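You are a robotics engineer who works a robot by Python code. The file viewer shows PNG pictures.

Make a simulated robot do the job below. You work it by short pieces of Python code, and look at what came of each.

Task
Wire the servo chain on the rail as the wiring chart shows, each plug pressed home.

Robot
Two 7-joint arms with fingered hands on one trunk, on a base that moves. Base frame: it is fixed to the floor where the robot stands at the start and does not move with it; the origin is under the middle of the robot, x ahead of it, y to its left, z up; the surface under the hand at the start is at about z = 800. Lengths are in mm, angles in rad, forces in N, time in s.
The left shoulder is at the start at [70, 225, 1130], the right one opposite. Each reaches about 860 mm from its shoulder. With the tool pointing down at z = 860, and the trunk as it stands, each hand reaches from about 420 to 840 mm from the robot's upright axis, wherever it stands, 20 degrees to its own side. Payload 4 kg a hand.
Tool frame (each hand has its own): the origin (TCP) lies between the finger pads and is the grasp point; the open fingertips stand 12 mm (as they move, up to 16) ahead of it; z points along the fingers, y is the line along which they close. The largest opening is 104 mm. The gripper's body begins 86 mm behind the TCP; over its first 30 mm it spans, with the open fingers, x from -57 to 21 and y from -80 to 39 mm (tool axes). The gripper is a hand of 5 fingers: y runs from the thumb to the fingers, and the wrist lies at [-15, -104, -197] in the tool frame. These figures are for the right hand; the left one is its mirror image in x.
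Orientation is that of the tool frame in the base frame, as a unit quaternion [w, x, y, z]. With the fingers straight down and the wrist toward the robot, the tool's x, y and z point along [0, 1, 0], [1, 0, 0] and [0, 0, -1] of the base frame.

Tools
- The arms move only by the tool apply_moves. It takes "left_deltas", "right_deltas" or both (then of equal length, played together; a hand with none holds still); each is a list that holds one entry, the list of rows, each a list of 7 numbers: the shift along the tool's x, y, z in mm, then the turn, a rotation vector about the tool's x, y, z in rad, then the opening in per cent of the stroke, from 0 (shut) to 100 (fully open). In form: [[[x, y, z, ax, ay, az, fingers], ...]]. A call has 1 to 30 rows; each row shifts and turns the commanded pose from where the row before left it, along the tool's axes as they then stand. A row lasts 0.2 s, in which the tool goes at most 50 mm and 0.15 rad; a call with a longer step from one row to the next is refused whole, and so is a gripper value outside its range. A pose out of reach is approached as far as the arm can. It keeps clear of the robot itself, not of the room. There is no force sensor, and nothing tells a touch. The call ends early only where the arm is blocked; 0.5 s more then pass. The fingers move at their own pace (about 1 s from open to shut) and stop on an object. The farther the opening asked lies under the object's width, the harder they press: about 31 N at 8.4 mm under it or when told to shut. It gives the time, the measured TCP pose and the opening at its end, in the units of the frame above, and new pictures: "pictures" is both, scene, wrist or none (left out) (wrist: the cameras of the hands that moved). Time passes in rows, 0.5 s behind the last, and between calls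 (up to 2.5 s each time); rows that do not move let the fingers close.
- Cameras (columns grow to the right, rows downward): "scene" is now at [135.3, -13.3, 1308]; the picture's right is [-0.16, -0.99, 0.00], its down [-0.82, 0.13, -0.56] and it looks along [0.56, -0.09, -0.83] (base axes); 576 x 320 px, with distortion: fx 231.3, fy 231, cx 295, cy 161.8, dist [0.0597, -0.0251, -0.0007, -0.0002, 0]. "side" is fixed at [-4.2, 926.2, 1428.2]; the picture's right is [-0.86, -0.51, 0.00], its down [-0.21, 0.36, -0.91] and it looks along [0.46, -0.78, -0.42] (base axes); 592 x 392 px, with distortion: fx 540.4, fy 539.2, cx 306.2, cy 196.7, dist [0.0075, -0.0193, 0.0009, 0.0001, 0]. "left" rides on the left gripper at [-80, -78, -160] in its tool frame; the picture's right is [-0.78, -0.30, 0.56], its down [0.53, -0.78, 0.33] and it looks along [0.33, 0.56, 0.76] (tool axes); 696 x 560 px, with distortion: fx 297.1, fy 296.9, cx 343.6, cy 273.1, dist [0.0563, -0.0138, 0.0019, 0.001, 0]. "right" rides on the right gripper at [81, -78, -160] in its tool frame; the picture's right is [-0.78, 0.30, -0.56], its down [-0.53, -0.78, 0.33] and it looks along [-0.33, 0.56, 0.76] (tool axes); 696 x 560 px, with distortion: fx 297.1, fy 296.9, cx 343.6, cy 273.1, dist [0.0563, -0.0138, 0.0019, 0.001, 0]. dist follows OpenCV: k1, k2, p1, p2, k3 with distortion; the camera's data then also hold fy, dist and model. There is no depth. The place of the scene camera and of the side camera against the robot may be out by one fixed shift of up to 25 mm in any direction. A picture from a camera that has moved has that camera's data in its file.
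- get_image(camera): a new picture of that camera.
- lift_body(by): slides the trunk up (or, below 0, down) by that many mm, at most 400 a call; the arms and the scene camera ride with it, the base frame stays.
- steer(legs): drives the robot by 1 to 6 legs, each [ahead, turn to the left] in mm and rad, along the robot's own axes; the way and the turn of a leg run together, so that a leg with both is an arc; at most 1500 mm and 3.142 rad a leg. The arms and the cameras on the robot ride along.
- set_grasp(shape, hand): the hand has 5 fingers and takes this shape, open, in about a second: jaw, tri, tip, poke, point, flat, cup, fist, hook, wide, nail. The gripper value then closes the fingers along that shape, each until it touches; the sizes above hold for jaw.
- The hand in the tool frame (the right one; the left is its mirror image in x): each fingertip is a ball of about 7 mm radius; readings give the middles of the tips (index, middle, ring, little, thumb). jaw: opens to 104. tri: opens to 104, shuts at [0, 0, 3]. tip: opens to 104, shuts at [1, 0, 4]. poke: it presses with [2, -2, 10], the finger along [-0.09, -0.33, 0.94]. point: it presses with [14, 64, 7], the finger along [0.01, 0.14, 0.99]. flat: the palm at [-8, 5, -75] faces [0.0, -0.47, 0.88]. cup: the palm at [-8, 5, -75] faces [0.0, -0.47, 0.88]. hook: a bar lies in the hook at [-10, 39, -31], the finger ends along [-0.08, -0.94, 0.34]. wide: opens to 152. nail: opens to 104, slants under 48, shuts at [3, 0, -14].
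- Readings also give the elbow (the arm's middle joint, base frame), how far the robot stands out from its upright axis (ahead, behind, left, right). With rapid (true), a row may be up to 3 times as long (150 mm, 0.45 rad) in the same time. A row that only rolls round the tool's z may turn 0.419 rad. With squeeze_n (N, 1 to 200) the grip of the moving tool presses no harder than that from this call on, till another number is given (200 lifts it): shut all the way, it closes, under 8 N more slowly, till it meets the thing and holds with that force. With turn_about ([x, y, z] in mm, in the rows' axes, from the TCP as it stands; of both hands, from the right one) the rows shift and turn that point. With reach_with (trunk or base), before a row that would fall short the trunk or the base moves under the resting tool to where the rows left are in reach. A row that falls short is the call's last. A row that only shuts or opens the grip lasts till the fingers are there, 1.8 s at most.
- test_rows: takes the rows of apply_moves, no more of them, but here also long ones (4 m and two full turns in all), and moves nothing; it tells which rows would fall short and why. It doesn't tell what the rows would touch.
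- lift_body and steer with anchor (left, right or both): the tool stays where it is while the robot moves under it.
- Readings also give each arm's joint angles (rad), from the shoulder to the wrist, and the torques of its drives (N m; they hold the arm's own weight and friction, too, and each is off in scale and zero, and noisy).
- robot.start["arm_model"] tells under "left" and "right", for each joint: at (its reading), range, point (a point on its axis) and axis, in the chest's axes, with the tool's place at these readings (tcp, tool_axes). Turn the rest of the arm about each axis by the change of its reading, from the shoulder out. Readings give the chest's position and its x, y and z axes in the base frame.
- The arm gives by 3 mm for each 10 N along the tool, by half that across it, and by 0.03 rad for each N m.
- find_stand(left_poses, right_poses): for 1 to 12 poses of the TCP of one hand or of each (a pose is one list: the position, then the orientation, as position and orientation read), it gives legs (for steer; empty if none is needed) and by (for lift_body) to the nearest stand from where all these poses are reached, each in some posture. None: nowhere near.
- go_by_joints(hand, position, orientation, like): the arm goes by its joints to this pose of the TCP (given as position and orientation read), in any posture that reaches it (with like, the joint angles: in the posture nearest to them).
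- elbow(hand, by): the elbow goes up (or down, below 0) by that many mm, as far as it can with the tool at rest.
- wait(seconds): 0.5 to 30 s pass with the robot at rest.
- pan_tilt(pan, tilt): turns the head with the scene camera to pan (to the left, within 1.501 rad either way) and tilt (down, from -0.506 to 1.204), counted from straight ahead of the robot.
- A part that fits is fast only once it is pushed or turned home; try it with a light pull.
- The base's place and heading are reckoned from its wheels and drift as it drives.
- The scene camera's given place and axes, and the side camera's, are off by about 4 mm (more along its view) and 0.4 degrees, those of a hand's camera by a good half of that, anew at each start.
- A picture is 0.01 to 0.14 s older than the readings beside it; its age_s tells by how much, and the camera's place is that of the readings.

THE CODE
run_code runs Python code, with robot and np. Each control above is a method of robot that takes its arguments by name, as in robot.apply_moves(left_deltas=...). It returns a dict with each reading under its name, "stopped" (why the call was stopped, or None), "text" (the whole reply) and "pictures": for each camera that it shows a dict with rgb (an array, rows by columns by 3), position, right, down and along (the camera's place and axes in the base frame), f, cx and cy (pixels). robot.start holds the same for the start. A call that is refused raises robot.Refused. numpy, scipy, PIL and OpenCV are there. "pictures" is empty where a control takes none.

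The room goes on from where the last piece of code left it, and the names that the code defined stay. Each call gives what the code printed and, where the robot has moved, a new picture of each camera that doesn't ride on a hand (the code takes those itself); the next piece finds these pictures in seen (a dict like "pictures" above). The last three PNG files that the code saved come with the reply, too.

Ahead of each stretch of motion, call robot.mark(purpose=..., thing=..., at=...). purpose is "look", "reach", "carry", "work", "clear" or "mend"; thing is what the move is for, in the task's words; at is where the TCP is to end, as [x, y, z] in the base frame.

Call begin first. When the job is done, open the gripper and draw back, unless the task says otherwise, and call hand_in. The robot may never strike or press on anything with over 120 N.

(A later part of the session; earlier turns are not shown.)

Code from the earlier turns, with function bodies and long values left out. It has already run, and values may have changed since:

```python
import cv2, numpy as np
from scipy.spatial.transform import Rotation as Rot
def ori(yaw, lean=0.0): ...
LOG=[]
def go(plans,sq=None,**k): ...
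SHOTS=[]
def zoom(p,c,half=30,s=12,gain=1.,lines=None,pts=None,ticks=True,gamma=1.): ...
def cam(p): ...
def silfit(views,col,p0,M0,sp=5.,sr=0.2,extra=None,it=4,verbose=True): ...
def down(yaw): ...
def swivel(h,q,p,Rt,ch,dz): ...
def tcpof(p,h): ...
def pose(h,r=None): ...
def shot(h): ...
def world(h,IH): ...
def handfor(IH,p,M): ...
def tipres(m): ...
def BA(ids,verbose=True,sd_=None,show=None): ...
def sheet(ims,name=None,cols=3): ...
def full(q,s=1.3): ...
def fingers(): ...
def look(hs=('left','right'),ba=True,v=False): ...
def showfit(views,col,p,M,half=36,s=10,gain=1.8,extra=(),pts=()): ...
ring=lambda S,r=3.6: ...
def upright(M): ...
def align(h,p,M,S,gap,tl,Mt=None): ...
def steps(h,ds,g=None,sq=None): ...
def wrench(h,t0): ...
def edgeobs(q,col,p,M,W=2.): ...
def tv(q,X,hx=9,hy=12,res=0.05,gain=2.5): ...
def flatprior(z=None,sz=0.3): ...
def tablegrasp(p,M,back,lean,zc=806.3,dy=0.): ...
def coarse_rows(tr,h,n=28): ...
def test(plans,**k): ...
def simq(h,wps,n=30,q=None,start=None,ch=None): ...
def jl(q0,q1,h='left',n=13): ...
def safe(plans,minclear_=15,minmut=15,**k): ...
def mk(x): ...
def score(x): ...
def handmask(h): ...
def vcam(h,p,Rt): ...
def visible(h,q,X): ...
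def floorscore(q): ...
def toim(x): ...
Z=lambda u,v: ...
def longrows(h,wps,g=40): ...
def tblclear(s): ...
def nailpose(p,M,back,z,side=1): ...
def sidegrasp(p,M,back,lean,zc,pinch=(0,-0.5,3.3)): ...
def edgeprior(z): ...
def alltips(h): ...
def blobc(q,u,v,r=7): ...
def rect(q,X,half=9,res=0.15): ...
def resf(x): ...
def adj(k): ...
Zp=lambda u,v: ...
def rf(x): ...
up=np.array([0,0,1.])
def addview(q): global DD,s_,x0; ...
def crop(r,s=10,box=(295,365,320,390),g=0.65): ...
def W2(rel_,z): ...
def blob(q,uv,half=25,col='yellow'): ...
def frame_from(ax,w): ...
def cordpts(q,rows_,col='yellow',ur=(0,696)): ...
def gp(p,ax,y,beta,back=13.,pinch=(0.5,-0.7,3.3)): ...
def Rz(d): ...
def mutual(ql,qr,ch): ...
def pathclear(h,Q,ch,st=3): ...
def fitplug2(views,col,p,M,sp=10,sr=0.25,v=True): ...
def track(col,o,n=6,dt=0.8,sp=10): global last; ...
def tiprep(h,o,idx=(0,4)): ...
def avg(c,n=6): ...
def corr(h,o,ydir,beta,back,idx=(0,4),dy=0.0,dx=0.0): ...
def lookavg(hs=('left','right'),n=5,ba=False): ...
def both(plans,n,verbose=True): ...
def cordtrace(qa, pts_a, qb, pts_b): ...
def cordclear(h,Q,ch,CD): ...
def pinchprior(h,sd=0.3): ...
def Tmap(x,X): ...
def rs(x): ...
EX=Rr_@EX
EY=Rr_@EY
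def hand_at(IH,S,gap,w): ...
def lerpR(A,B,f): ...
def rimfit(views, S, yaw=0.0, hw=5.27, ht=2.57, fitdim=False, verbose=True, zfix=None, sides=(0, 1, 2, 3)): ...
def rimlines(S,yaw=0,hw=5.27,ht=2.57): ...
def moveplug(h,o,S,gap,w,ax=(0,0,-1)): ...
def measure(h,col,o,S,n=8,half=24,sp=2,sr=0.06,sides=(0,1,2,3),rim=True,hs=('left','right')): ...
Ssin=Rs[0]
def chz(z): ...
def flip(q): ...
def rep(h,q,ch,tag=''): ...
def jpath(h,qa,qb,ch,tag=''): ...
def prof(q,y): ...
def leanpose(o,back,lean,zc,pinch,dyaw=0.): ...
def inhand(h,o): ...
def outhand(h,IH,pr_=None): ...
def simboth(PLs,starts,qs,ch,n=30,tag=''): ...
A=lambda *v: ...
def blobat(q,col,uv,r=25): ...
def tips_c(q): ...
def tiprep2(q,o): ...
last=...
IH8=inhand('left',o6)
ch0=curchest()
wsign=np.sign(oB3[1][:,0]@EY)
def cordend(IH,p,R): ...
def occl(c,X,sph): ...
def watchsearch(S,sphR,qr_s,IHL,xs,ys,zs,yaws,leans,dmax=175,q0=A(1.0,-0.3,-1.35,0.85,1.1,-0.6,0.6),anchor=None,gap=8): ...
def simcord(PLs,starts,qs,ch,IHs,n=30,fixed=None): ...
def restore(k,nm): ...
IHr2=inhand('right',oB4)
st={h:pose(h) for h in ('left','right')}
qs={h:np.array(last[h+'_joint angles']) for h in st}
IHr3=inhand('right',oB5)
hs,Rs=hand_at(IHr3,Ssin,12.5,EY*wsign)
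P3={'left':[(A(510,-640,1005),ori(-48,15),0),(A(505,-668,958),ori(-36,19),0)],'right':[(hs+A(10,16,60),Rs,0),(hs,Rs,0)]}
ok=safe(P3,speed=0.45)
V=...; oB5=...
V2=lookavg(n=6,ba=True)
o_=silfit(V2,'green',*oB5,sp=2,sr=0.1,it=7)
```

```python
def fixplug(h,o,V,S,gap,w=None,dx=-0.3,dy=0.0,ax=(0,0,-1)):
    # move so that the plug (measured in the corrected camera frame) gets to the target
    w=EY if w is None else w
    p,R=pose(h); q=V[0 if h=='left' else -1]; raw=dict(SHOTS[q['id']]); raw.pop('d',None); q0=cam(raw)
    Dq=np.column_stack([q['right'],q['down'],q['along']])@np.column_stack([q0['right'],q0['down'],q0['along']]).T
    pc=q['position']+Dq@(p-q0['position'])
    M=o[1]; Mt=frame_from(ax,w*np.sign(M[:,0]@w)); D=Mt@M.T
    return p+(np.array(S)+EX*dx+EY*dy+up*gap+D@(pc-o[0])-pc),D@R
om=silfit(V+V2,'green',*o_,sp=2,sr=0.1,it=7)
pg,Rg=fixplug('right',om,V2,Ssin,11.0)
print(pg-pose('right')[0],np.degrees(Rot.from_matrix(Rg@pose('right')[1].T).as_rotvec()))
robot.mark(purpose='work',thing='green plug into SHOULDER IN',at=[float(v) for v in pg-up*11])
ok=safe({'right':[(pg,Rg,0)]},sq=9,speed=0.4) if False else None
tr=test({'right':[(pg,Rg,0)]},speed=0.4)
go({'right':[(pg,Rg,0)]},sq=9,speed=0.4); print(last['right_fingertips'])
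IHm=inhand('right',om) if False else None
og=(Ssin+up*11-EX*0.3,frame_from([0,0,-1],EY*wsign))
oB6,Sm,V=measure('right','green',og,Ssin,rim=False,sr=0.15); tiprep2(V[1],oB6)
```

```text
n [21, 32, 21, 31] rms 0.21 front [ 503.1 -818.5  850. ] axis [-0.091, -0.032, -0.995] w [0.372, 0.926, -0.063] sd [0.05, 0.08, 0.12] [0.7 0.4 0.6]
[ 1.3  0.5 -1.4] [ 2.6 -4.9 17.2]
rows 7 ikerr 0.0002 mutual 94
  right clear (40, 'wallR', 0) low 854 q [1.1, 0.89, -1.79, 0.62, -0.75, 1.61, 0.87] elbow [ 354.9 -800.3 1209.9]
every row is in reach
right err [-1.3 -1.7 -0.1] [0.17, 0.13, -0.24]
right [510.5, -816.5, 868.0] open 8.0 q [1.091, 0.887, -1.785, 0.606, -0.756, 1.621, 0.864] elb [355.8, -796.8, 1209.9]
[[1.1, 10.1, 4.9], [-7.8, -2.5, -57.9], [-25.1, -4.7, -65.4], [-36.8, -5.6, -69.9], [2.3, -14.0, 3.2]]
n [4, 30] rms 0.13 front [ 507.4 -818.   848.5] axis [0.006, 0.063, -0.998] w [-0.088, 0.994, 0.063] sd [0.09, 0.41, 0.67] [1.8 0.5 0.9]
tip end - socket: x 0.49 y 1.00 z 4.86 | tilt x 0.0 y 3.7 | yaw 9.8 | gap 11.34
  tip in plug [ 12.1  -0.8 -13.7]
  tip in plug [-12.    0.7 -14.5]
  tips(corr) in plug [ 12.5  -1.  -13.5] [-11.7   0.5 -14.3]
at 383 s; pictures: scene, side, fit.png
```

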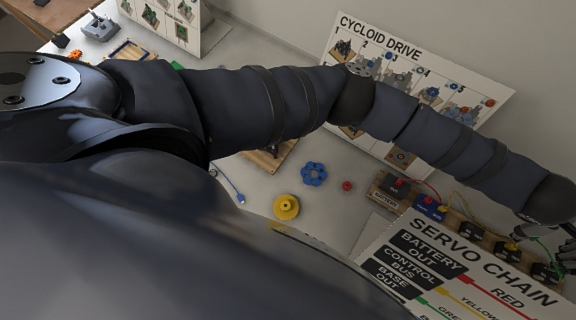

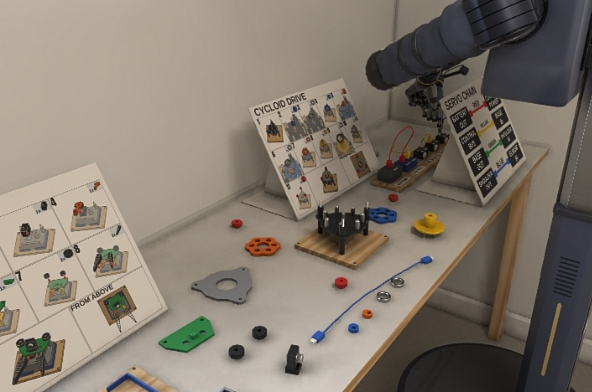

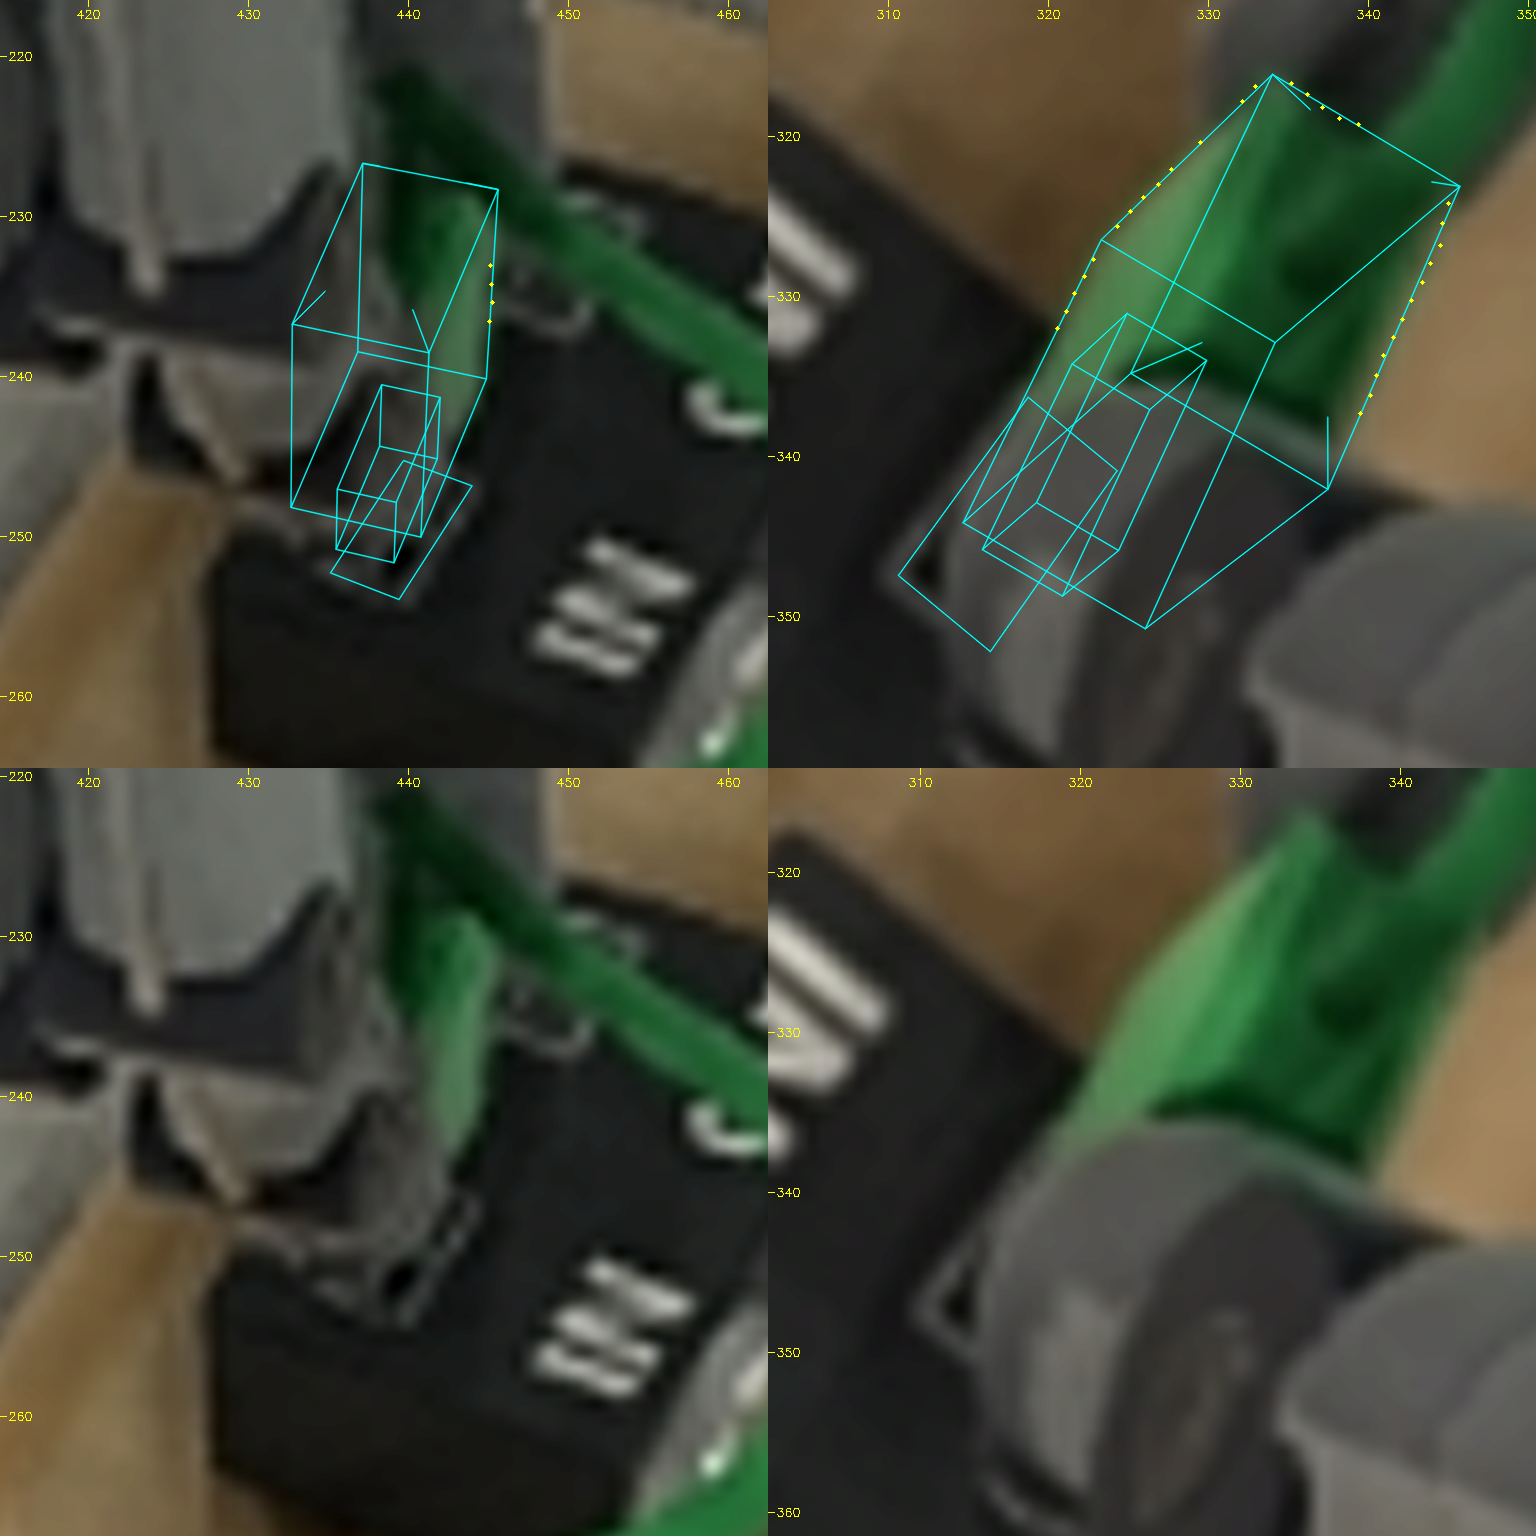

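```python
pg,Rg=fixplug('right',oB6,V,Ssin,10.0)
print(pg-pose('right')[0],np.degrees(Rot.from_matrix(Rg@pose('right')[1].T).as_rotvec()))
go({'right':[(pg,Rg,0)]},speed=0.4); print(last['right_fingertips'])
og=(Ssin+up*10-EX*0.3,frame_from([0,0,-1],EY*wsign))
oB7,Sm,V=measure('right','green',og,Ssin,rim=False,sr=0.15); tiprep2(V[1],oB7)
```

```text
[-0.3  0.3 -1.5] [-3.6  0.7 -9.8]
right err [ 1.   0.4 -0.4] [0.14, -0.1, 0.24]
right [510.6, -815.4, 866.3] open 8.0 q [1.112, 0.967, -1.824, 0.745, -0.703, 1.468, 1.033] elb [338.0, -816.8, 1224.0]
[[1.1, 10.1, 4.9], [-7.8, -2.5, -57.9], [-25.1, -4.7, -65.4], [-36.8, -5.6, -69.9], [0.9, -13.5, 3.1]]
n [13, 37] rms 0.25 front [ 507.8 -818.8  849. ] axis [0.015, 0.018, -1.0] w [0.01, 1.0, 0.018] sd [0.09, 0.22, 0.31] [1.4 0.4 0.7]
tip end - socket: x 1.02 y -0.04 z 5.34 | tilt x 0.8 y 1.1 | yaw 4.2 | gap 11.84
  tip in plug [ 13.    0.1 -11.2]
  tip in plug [-10.6   1.3 -12.2]
  tips(corr) in plug [ 13.3  -0.5 -11.7] [-10.3   0.8 -12.6]
at 384 s; pictures: scene, side, fit.png
```

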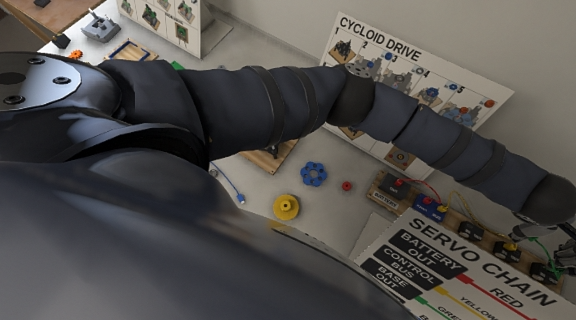

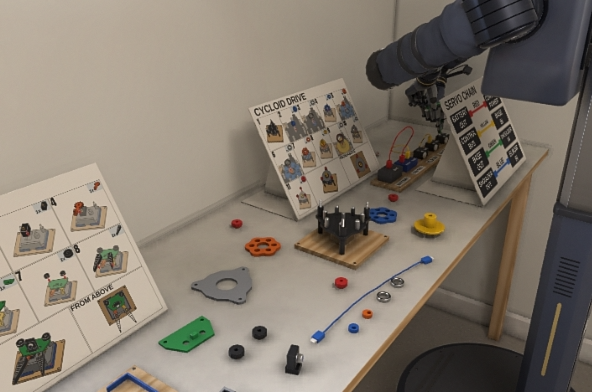

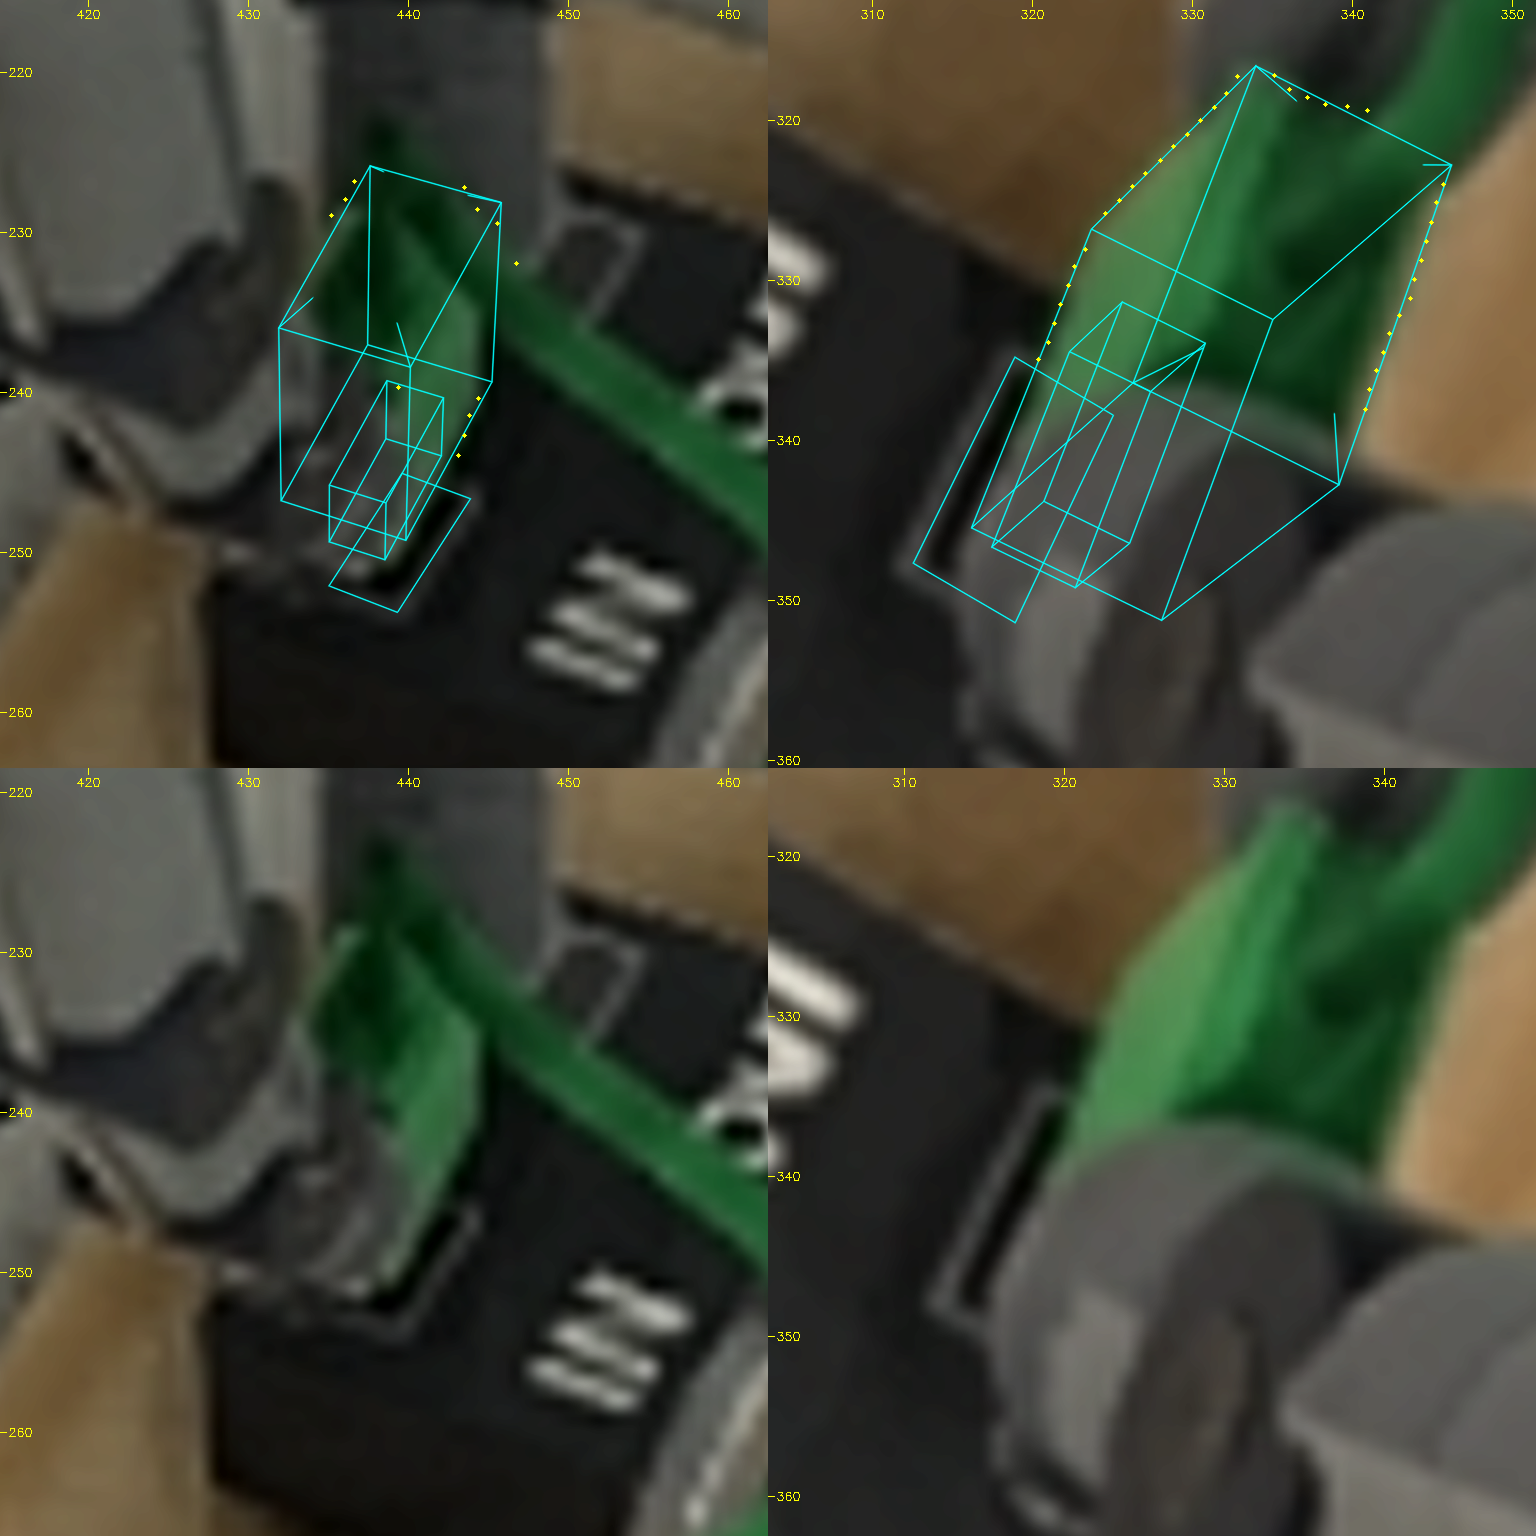

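```python
def pinchp(q,x0=-0.4,z0=-15.0,sx=0.25,sz=0.3):
    t=tips_c(q); mid=(t[0]+t[4])/2
    def f(p,M):
        r=M.T@(mid-p); sg=np.sign(M[:,0]@(t[0]-t[4])); return np.array([(r[0]*sg-x0)/sx,(r[2]-z0)/sz])*2
    return f
def report(o,S):
    tipend=o[0]+o[1][:,2]*6.5; d=tipend-S; w=o[1][:,0]*np.sign(o[1][:,0]@EY)
    print('tip end - socket: x %.2f y %.2f | tilt x %.1f y %.1f | yaw %.1f | gap %.2f'%(d@EX,d@EY,np.degrees(o[1][:,2]@EX),np.degrees(o[1][:,2]@EY),np.degrees(-w@EX),o[0][2]-S[2]))
oa=silfit([V[1]],'green',oB7[0]+A(0,1.3,-2.8),oB7[1],sp=2,sr=0.1,it=7,extra=pinchp(V[1])); report(oa,Ssin); tiprep2(V[1],oa)
ob_=silfit(V,'green',*oa,sp=2,sr=0.1,it=7,extra=pinchp(V[1])); report(ob_,Ssin); tiprep2(V[1],ob_)
sheet(showfit(V,'green',*oa,half=20,s=18,gain=2.0,extra=rimlines(Ssin))+showfit(V,'green',*ob_,half=20,s=18,gain=2.0,extra=rimlines(Ssin)),'a.png',cols=2)
```

```text
n [33] rms 0.21 front [ 508.5 -817.   846. ] axis [0.007, 0.015, -1.0] w [0.01, 1.0, 0.015] sd [0.07, 0.15, 0.14] [1.4 0.4 0.9]
tip end - socket: x 1.47 y 1.76 | tilt x 0.3 y 0.9 | yaw 4.2 | gap 8.93
  tips(corr) in plug [ 11.5  -1.2 -14.6] [-12.1   0.  -15.6]
n [4, 33] rms 0.22 front [ 508.4 -817.2  846. ] axis [0.004, 0.004, -1.0] w [0.014, 1.0, 0.005] sd [0.06, 0.15, 0.14] [1.4 0.3 0.8]
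tip end - socket: x 1.42 y 1.51 | tilt x 0.2 y 0.3 | yaw 4.0 | gap 8.92
  tips(corr) in plug [ 11.6  -1.2 -14.8] [-12.1   0.1 -15.4]
at 384 s; pictures: a.png
```

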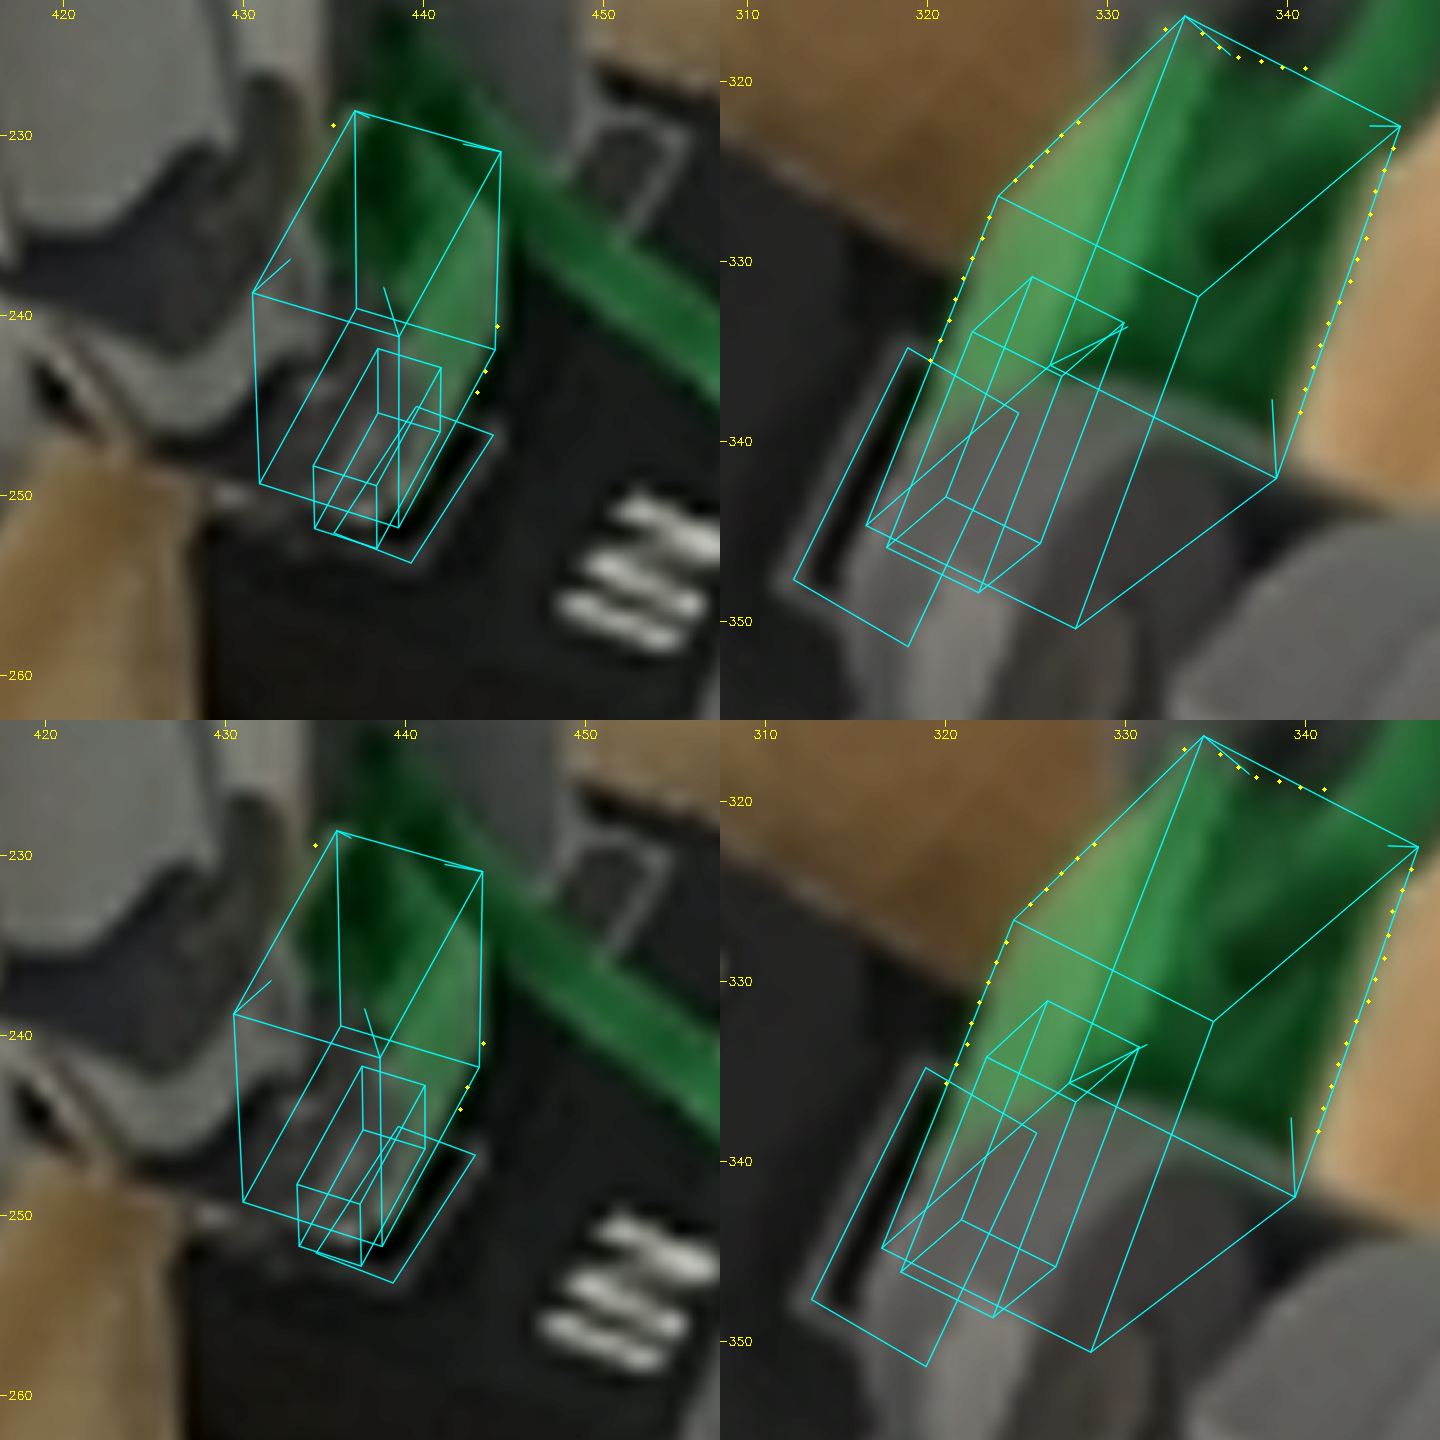

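```python
pg,Rg=fixplug('right',ob_,V,Ssin,8.3,dx=-0.1,dy=0.15)
print(pg-pose('right')[0],np.degrees(Rot.from_matrix(Rg@pose('right')[1].T).as_rotvec()))
go({'right':[(pg,Rg,0)]},speed=0.3); print(last['right_fingertips'])
def meas2(h,col,o,S,z0=-15.0,x0=-0.4,hs=('left','right'),half=20,n=8):
    V=lookavg(hs,n=n,ba=True); q=V[hs.index(h)]
    oa=silfit([q],col,o[0],o[1],sp=2,sr=0.1,it=7,extra=pinchp(q,x0=x0,z0=z0)); report(oa,S)
    ob=silfit(V,col,*oa,sp=2,sr=0.1,it=7,extra=pinchp(q,x0=x0,z0=z0)); report(ob,S); tiprep2(q,ob)
    sheet(showfit(V,col,*ob,half=half,s=18,gain=2.0,extra=rimlines(S))+[zoom(q_,ob[0]-ob[1][:,2]*5,half=half,s=18,gain=2.2) for q_ in V],'fit.png',cols=len(V))
    return ob,V
oB8,V=meas2('right','green',(Ssin+up*8.3,frame_from([0,0,-1],EY*wsign)),Ssin)
```

```text
[-1.4 -1.2 -0.6] [-0.2  0.2 -4. ]
right err [-0.8  0.3  0.4] [-0.18, -0.14, 0.02]
right [508.8, -817.3, 865.0] open 8.0 q [1.105, 1.0, -1.813, 0.78, -0.684, 1.426, 1.08] elb [327.3, -819.0, 1227.3]
[[1.1, 10.1, 4.9], [-7.8, -2.5, -57.9], [-25.1, -4.7, -65.4], [-36.8, -5.6, -69.9], [0.9, -13.5, 3.1]]
n [33] rms 0.22 front [ 506.5 -818.9  846.2] axis [0.01, 0.003, -1.0] w [0.072, 0.997, 0.004] sd [0.08, 0.15, 0.14] [1.5 0.4 0.9]
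tip end - socket: x -0.32 y -0.38 | tilt x 0.6 y 0.2 | yaw 0.7 | gap 9.10
n [5, 36] rms 0.25 front [ 506.5 -818.9  846.3] axis [0.012, 0.012, -1.0] w [0.074, 0.997, 0.013] sd [0.07, 0.15, 0.13] [1.5 0.4 0.8]
tip end - socket: x -0.34 y -0.26 | tilt x 0.6 y 0.7 | yaw 0.5 | gap 9.16
  tips(corr) in plug [ 11.6  -1.1 -14.6] [-12.   -0.  -15.6]
at 385 s; pictures: scene, side, fit.png
```

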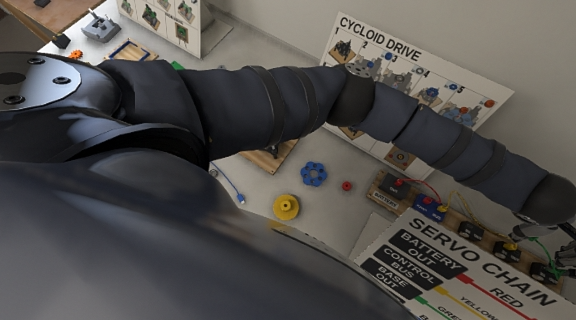

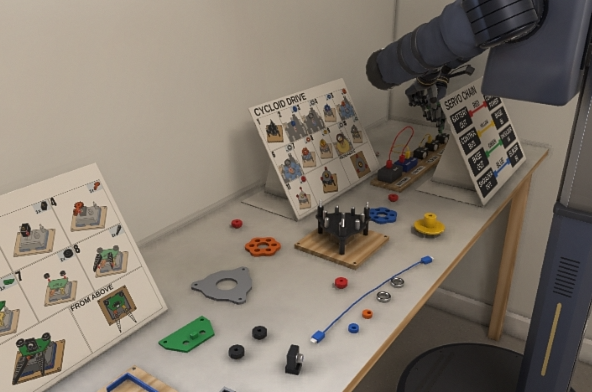

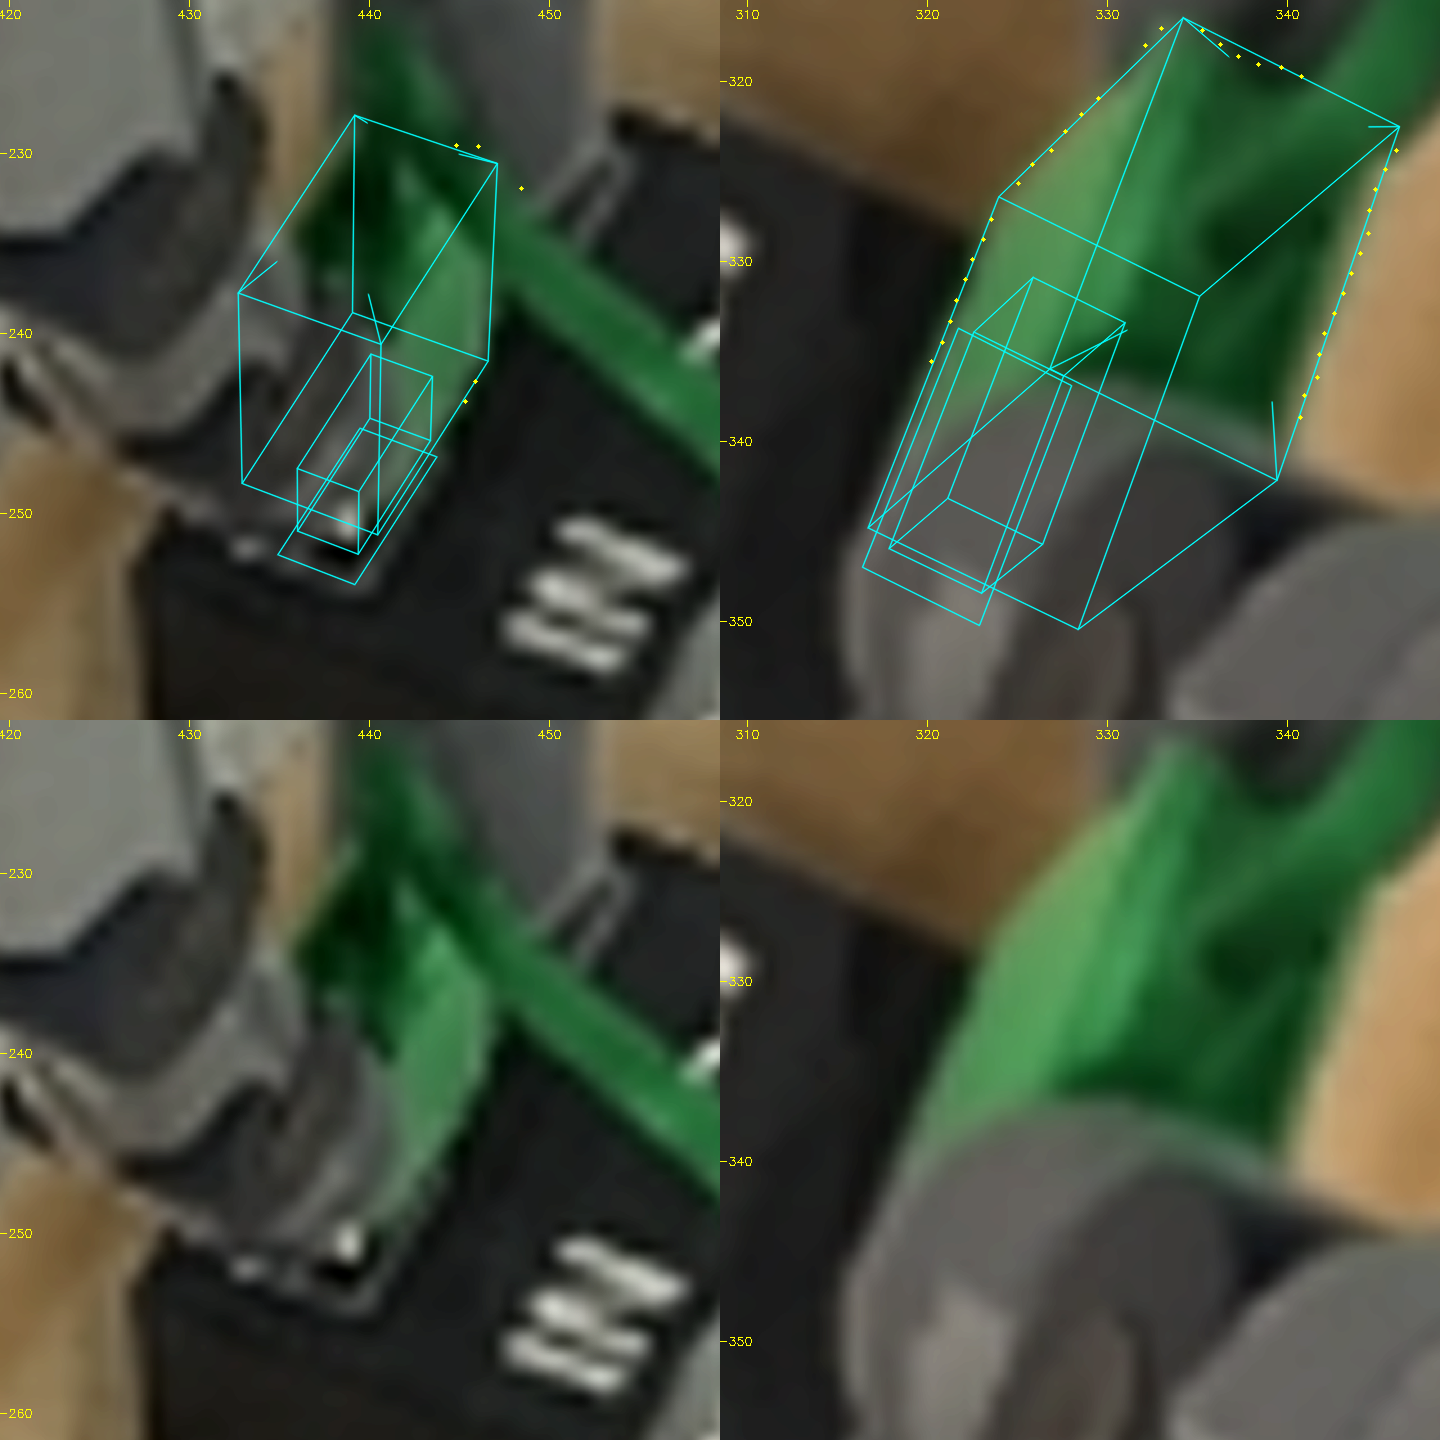

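```python
tq0=np.array(last['right_joint torques'])
steps('right',[-up*2+EX*0.1+EY*0.25,-up*2,-up*2,-up*1.5]); print(wrench('right',tq0))
oB9,V=meas2('right','green',(Ssin+up*4.5,oB8[1]),Ssin)
```

```text
right moved [ 0.3  0.2 -5.5] asked [ 0.1  0.2 -7.5] rot [-0.  -0.1 -0.1] tq [10.67, 5.19, 2.78, -1.15, 0.27, -0.05, -0.09] tips [1.1, 10.1, 4.9] [0.9, -13.5, 3.1]
[-0.5 -0.6  5.9]
n [33] rms 0.13 front [ 506.5 -817.8  841. ] axis [-0.004, 0.001, -1.0] w [0.061, 0.998, 0.0] sd [0.07, 0.15, 0.14] [1.4 0.4 0.9]
tip end - socket: x -0.47 y 0.76 | tilt x -0.2 y 0.0 | yaw 1.3 | gap 3.87
n [10, 34] rms 0.25 front [ 506.5 -817.8  841.1] axis [-0.006, 0.001, -1.0] w [0.065, 0.998, 0.0] sd [0.07, 0.15, 0.13] [1.4 0.4 0.8]
tip end - socket: x -0.55 y 0.71 | tilt x -0.4 y 0.0 | yaw 1.1 | gap 3.97
  tips(corr) in plug [ 11.4  -1.1 -14.5] [-12.2  -0.3 -15.2]
at 386 s; pictures: scene, side, fit.png
```

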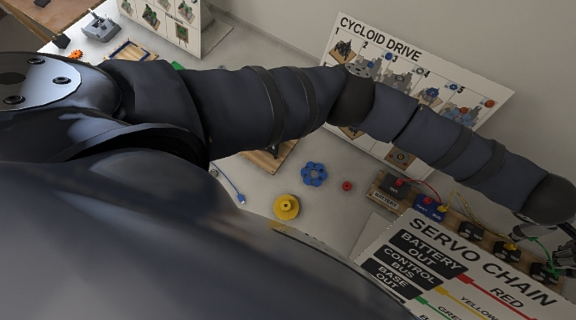

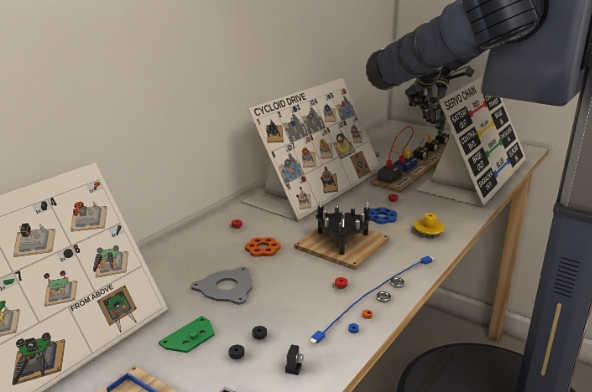

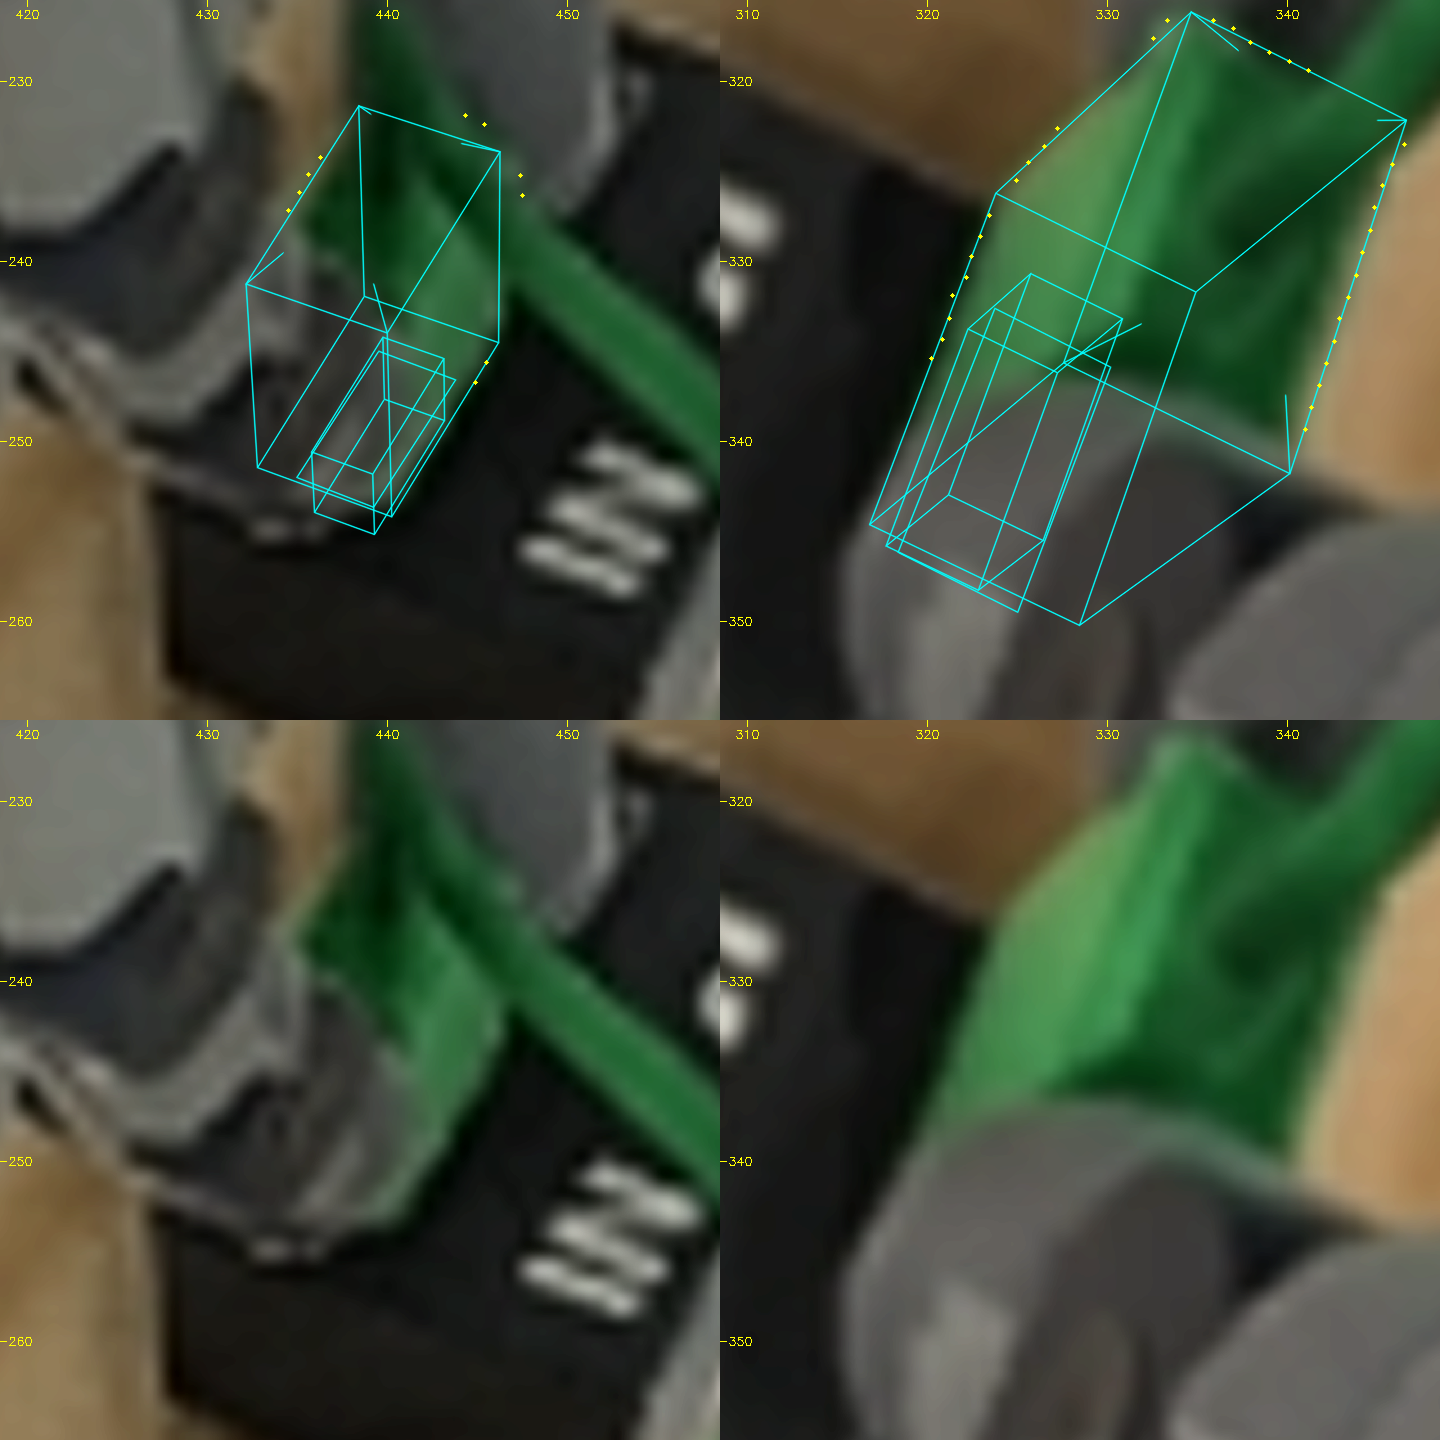

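```python
steps('right',[-up*1.0,-up*2,-up*2,-up*2,-up*2],sq=12); print(wrench('right',tq0))
oB10,V=meas2('right','green',(Ssin+up*1.0,oB9[1]),Ssin,z0=-14.0)
o_=silfit(V,'green',*oB10,sp=2,sr=0.1,it=7); report(o_,Ssin); tiprep2(V[1],o_)
```

```text
right moved [ 0.6 -0.3 -5.7] asked [ 0.  0. -9.] rot [ 0.   0.  -0.1] tq [8.56, 4.0, 1.85, -0.98, 0.01, -0.55, -0.19] tips [0.7, 9.4, 3.9] [0.4, -13.6, 3.5]
[-0.7 -1.2 12. ]
n [37] rms 0.19 front [ 506.7 -818.   836. ] axis [-0.042, 0.007, -0.999] w [0.053, 0.999, 0.005] sd [0.07, 0.12, 0.14] [1.2 0.4 0.9]
tip end - socket: x -0.56 y 0.56 | tilt x -2.4 y 0.2 | yaw 1.7 | gap -1.08
n [13, 39] rms 0.26 front [ 506.6 -818.   836.2] axis [-0.043, 0.012, -0.999] w [0.051, 0.999, 0.01] sd [0.06, 0.12, 0.13] [1.1 0.4 0.8]
tip end - socket: x -0.61 y 0.59 | tilt x -2.5 y 0.5 | yaw 1.9 | gap -0.95
  tips(corr) in plug [ 11.1  -0.5 -14. ] [-11.9  -0.2 -13.6]
n [17, 39] rms 0.24 front [ 506.4 -818.6  837.4] axis [-0.037, 0.009, -0.999] w [0.051, 0.999, 0.007] sd [0.07, 0.15, 0.22] [1.1 0.4 0.7]
tip end - socket: x -0.77 y -0.04 | tilt x -2.1 y 0.3 | yaw 1.9 | gap 0.26
  tips(corr) in plug [ 11.7  -0.2 -12.8] [-11.3   0.1 -12.4]
at 387 s; pictures: scene, side, fit.png
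```

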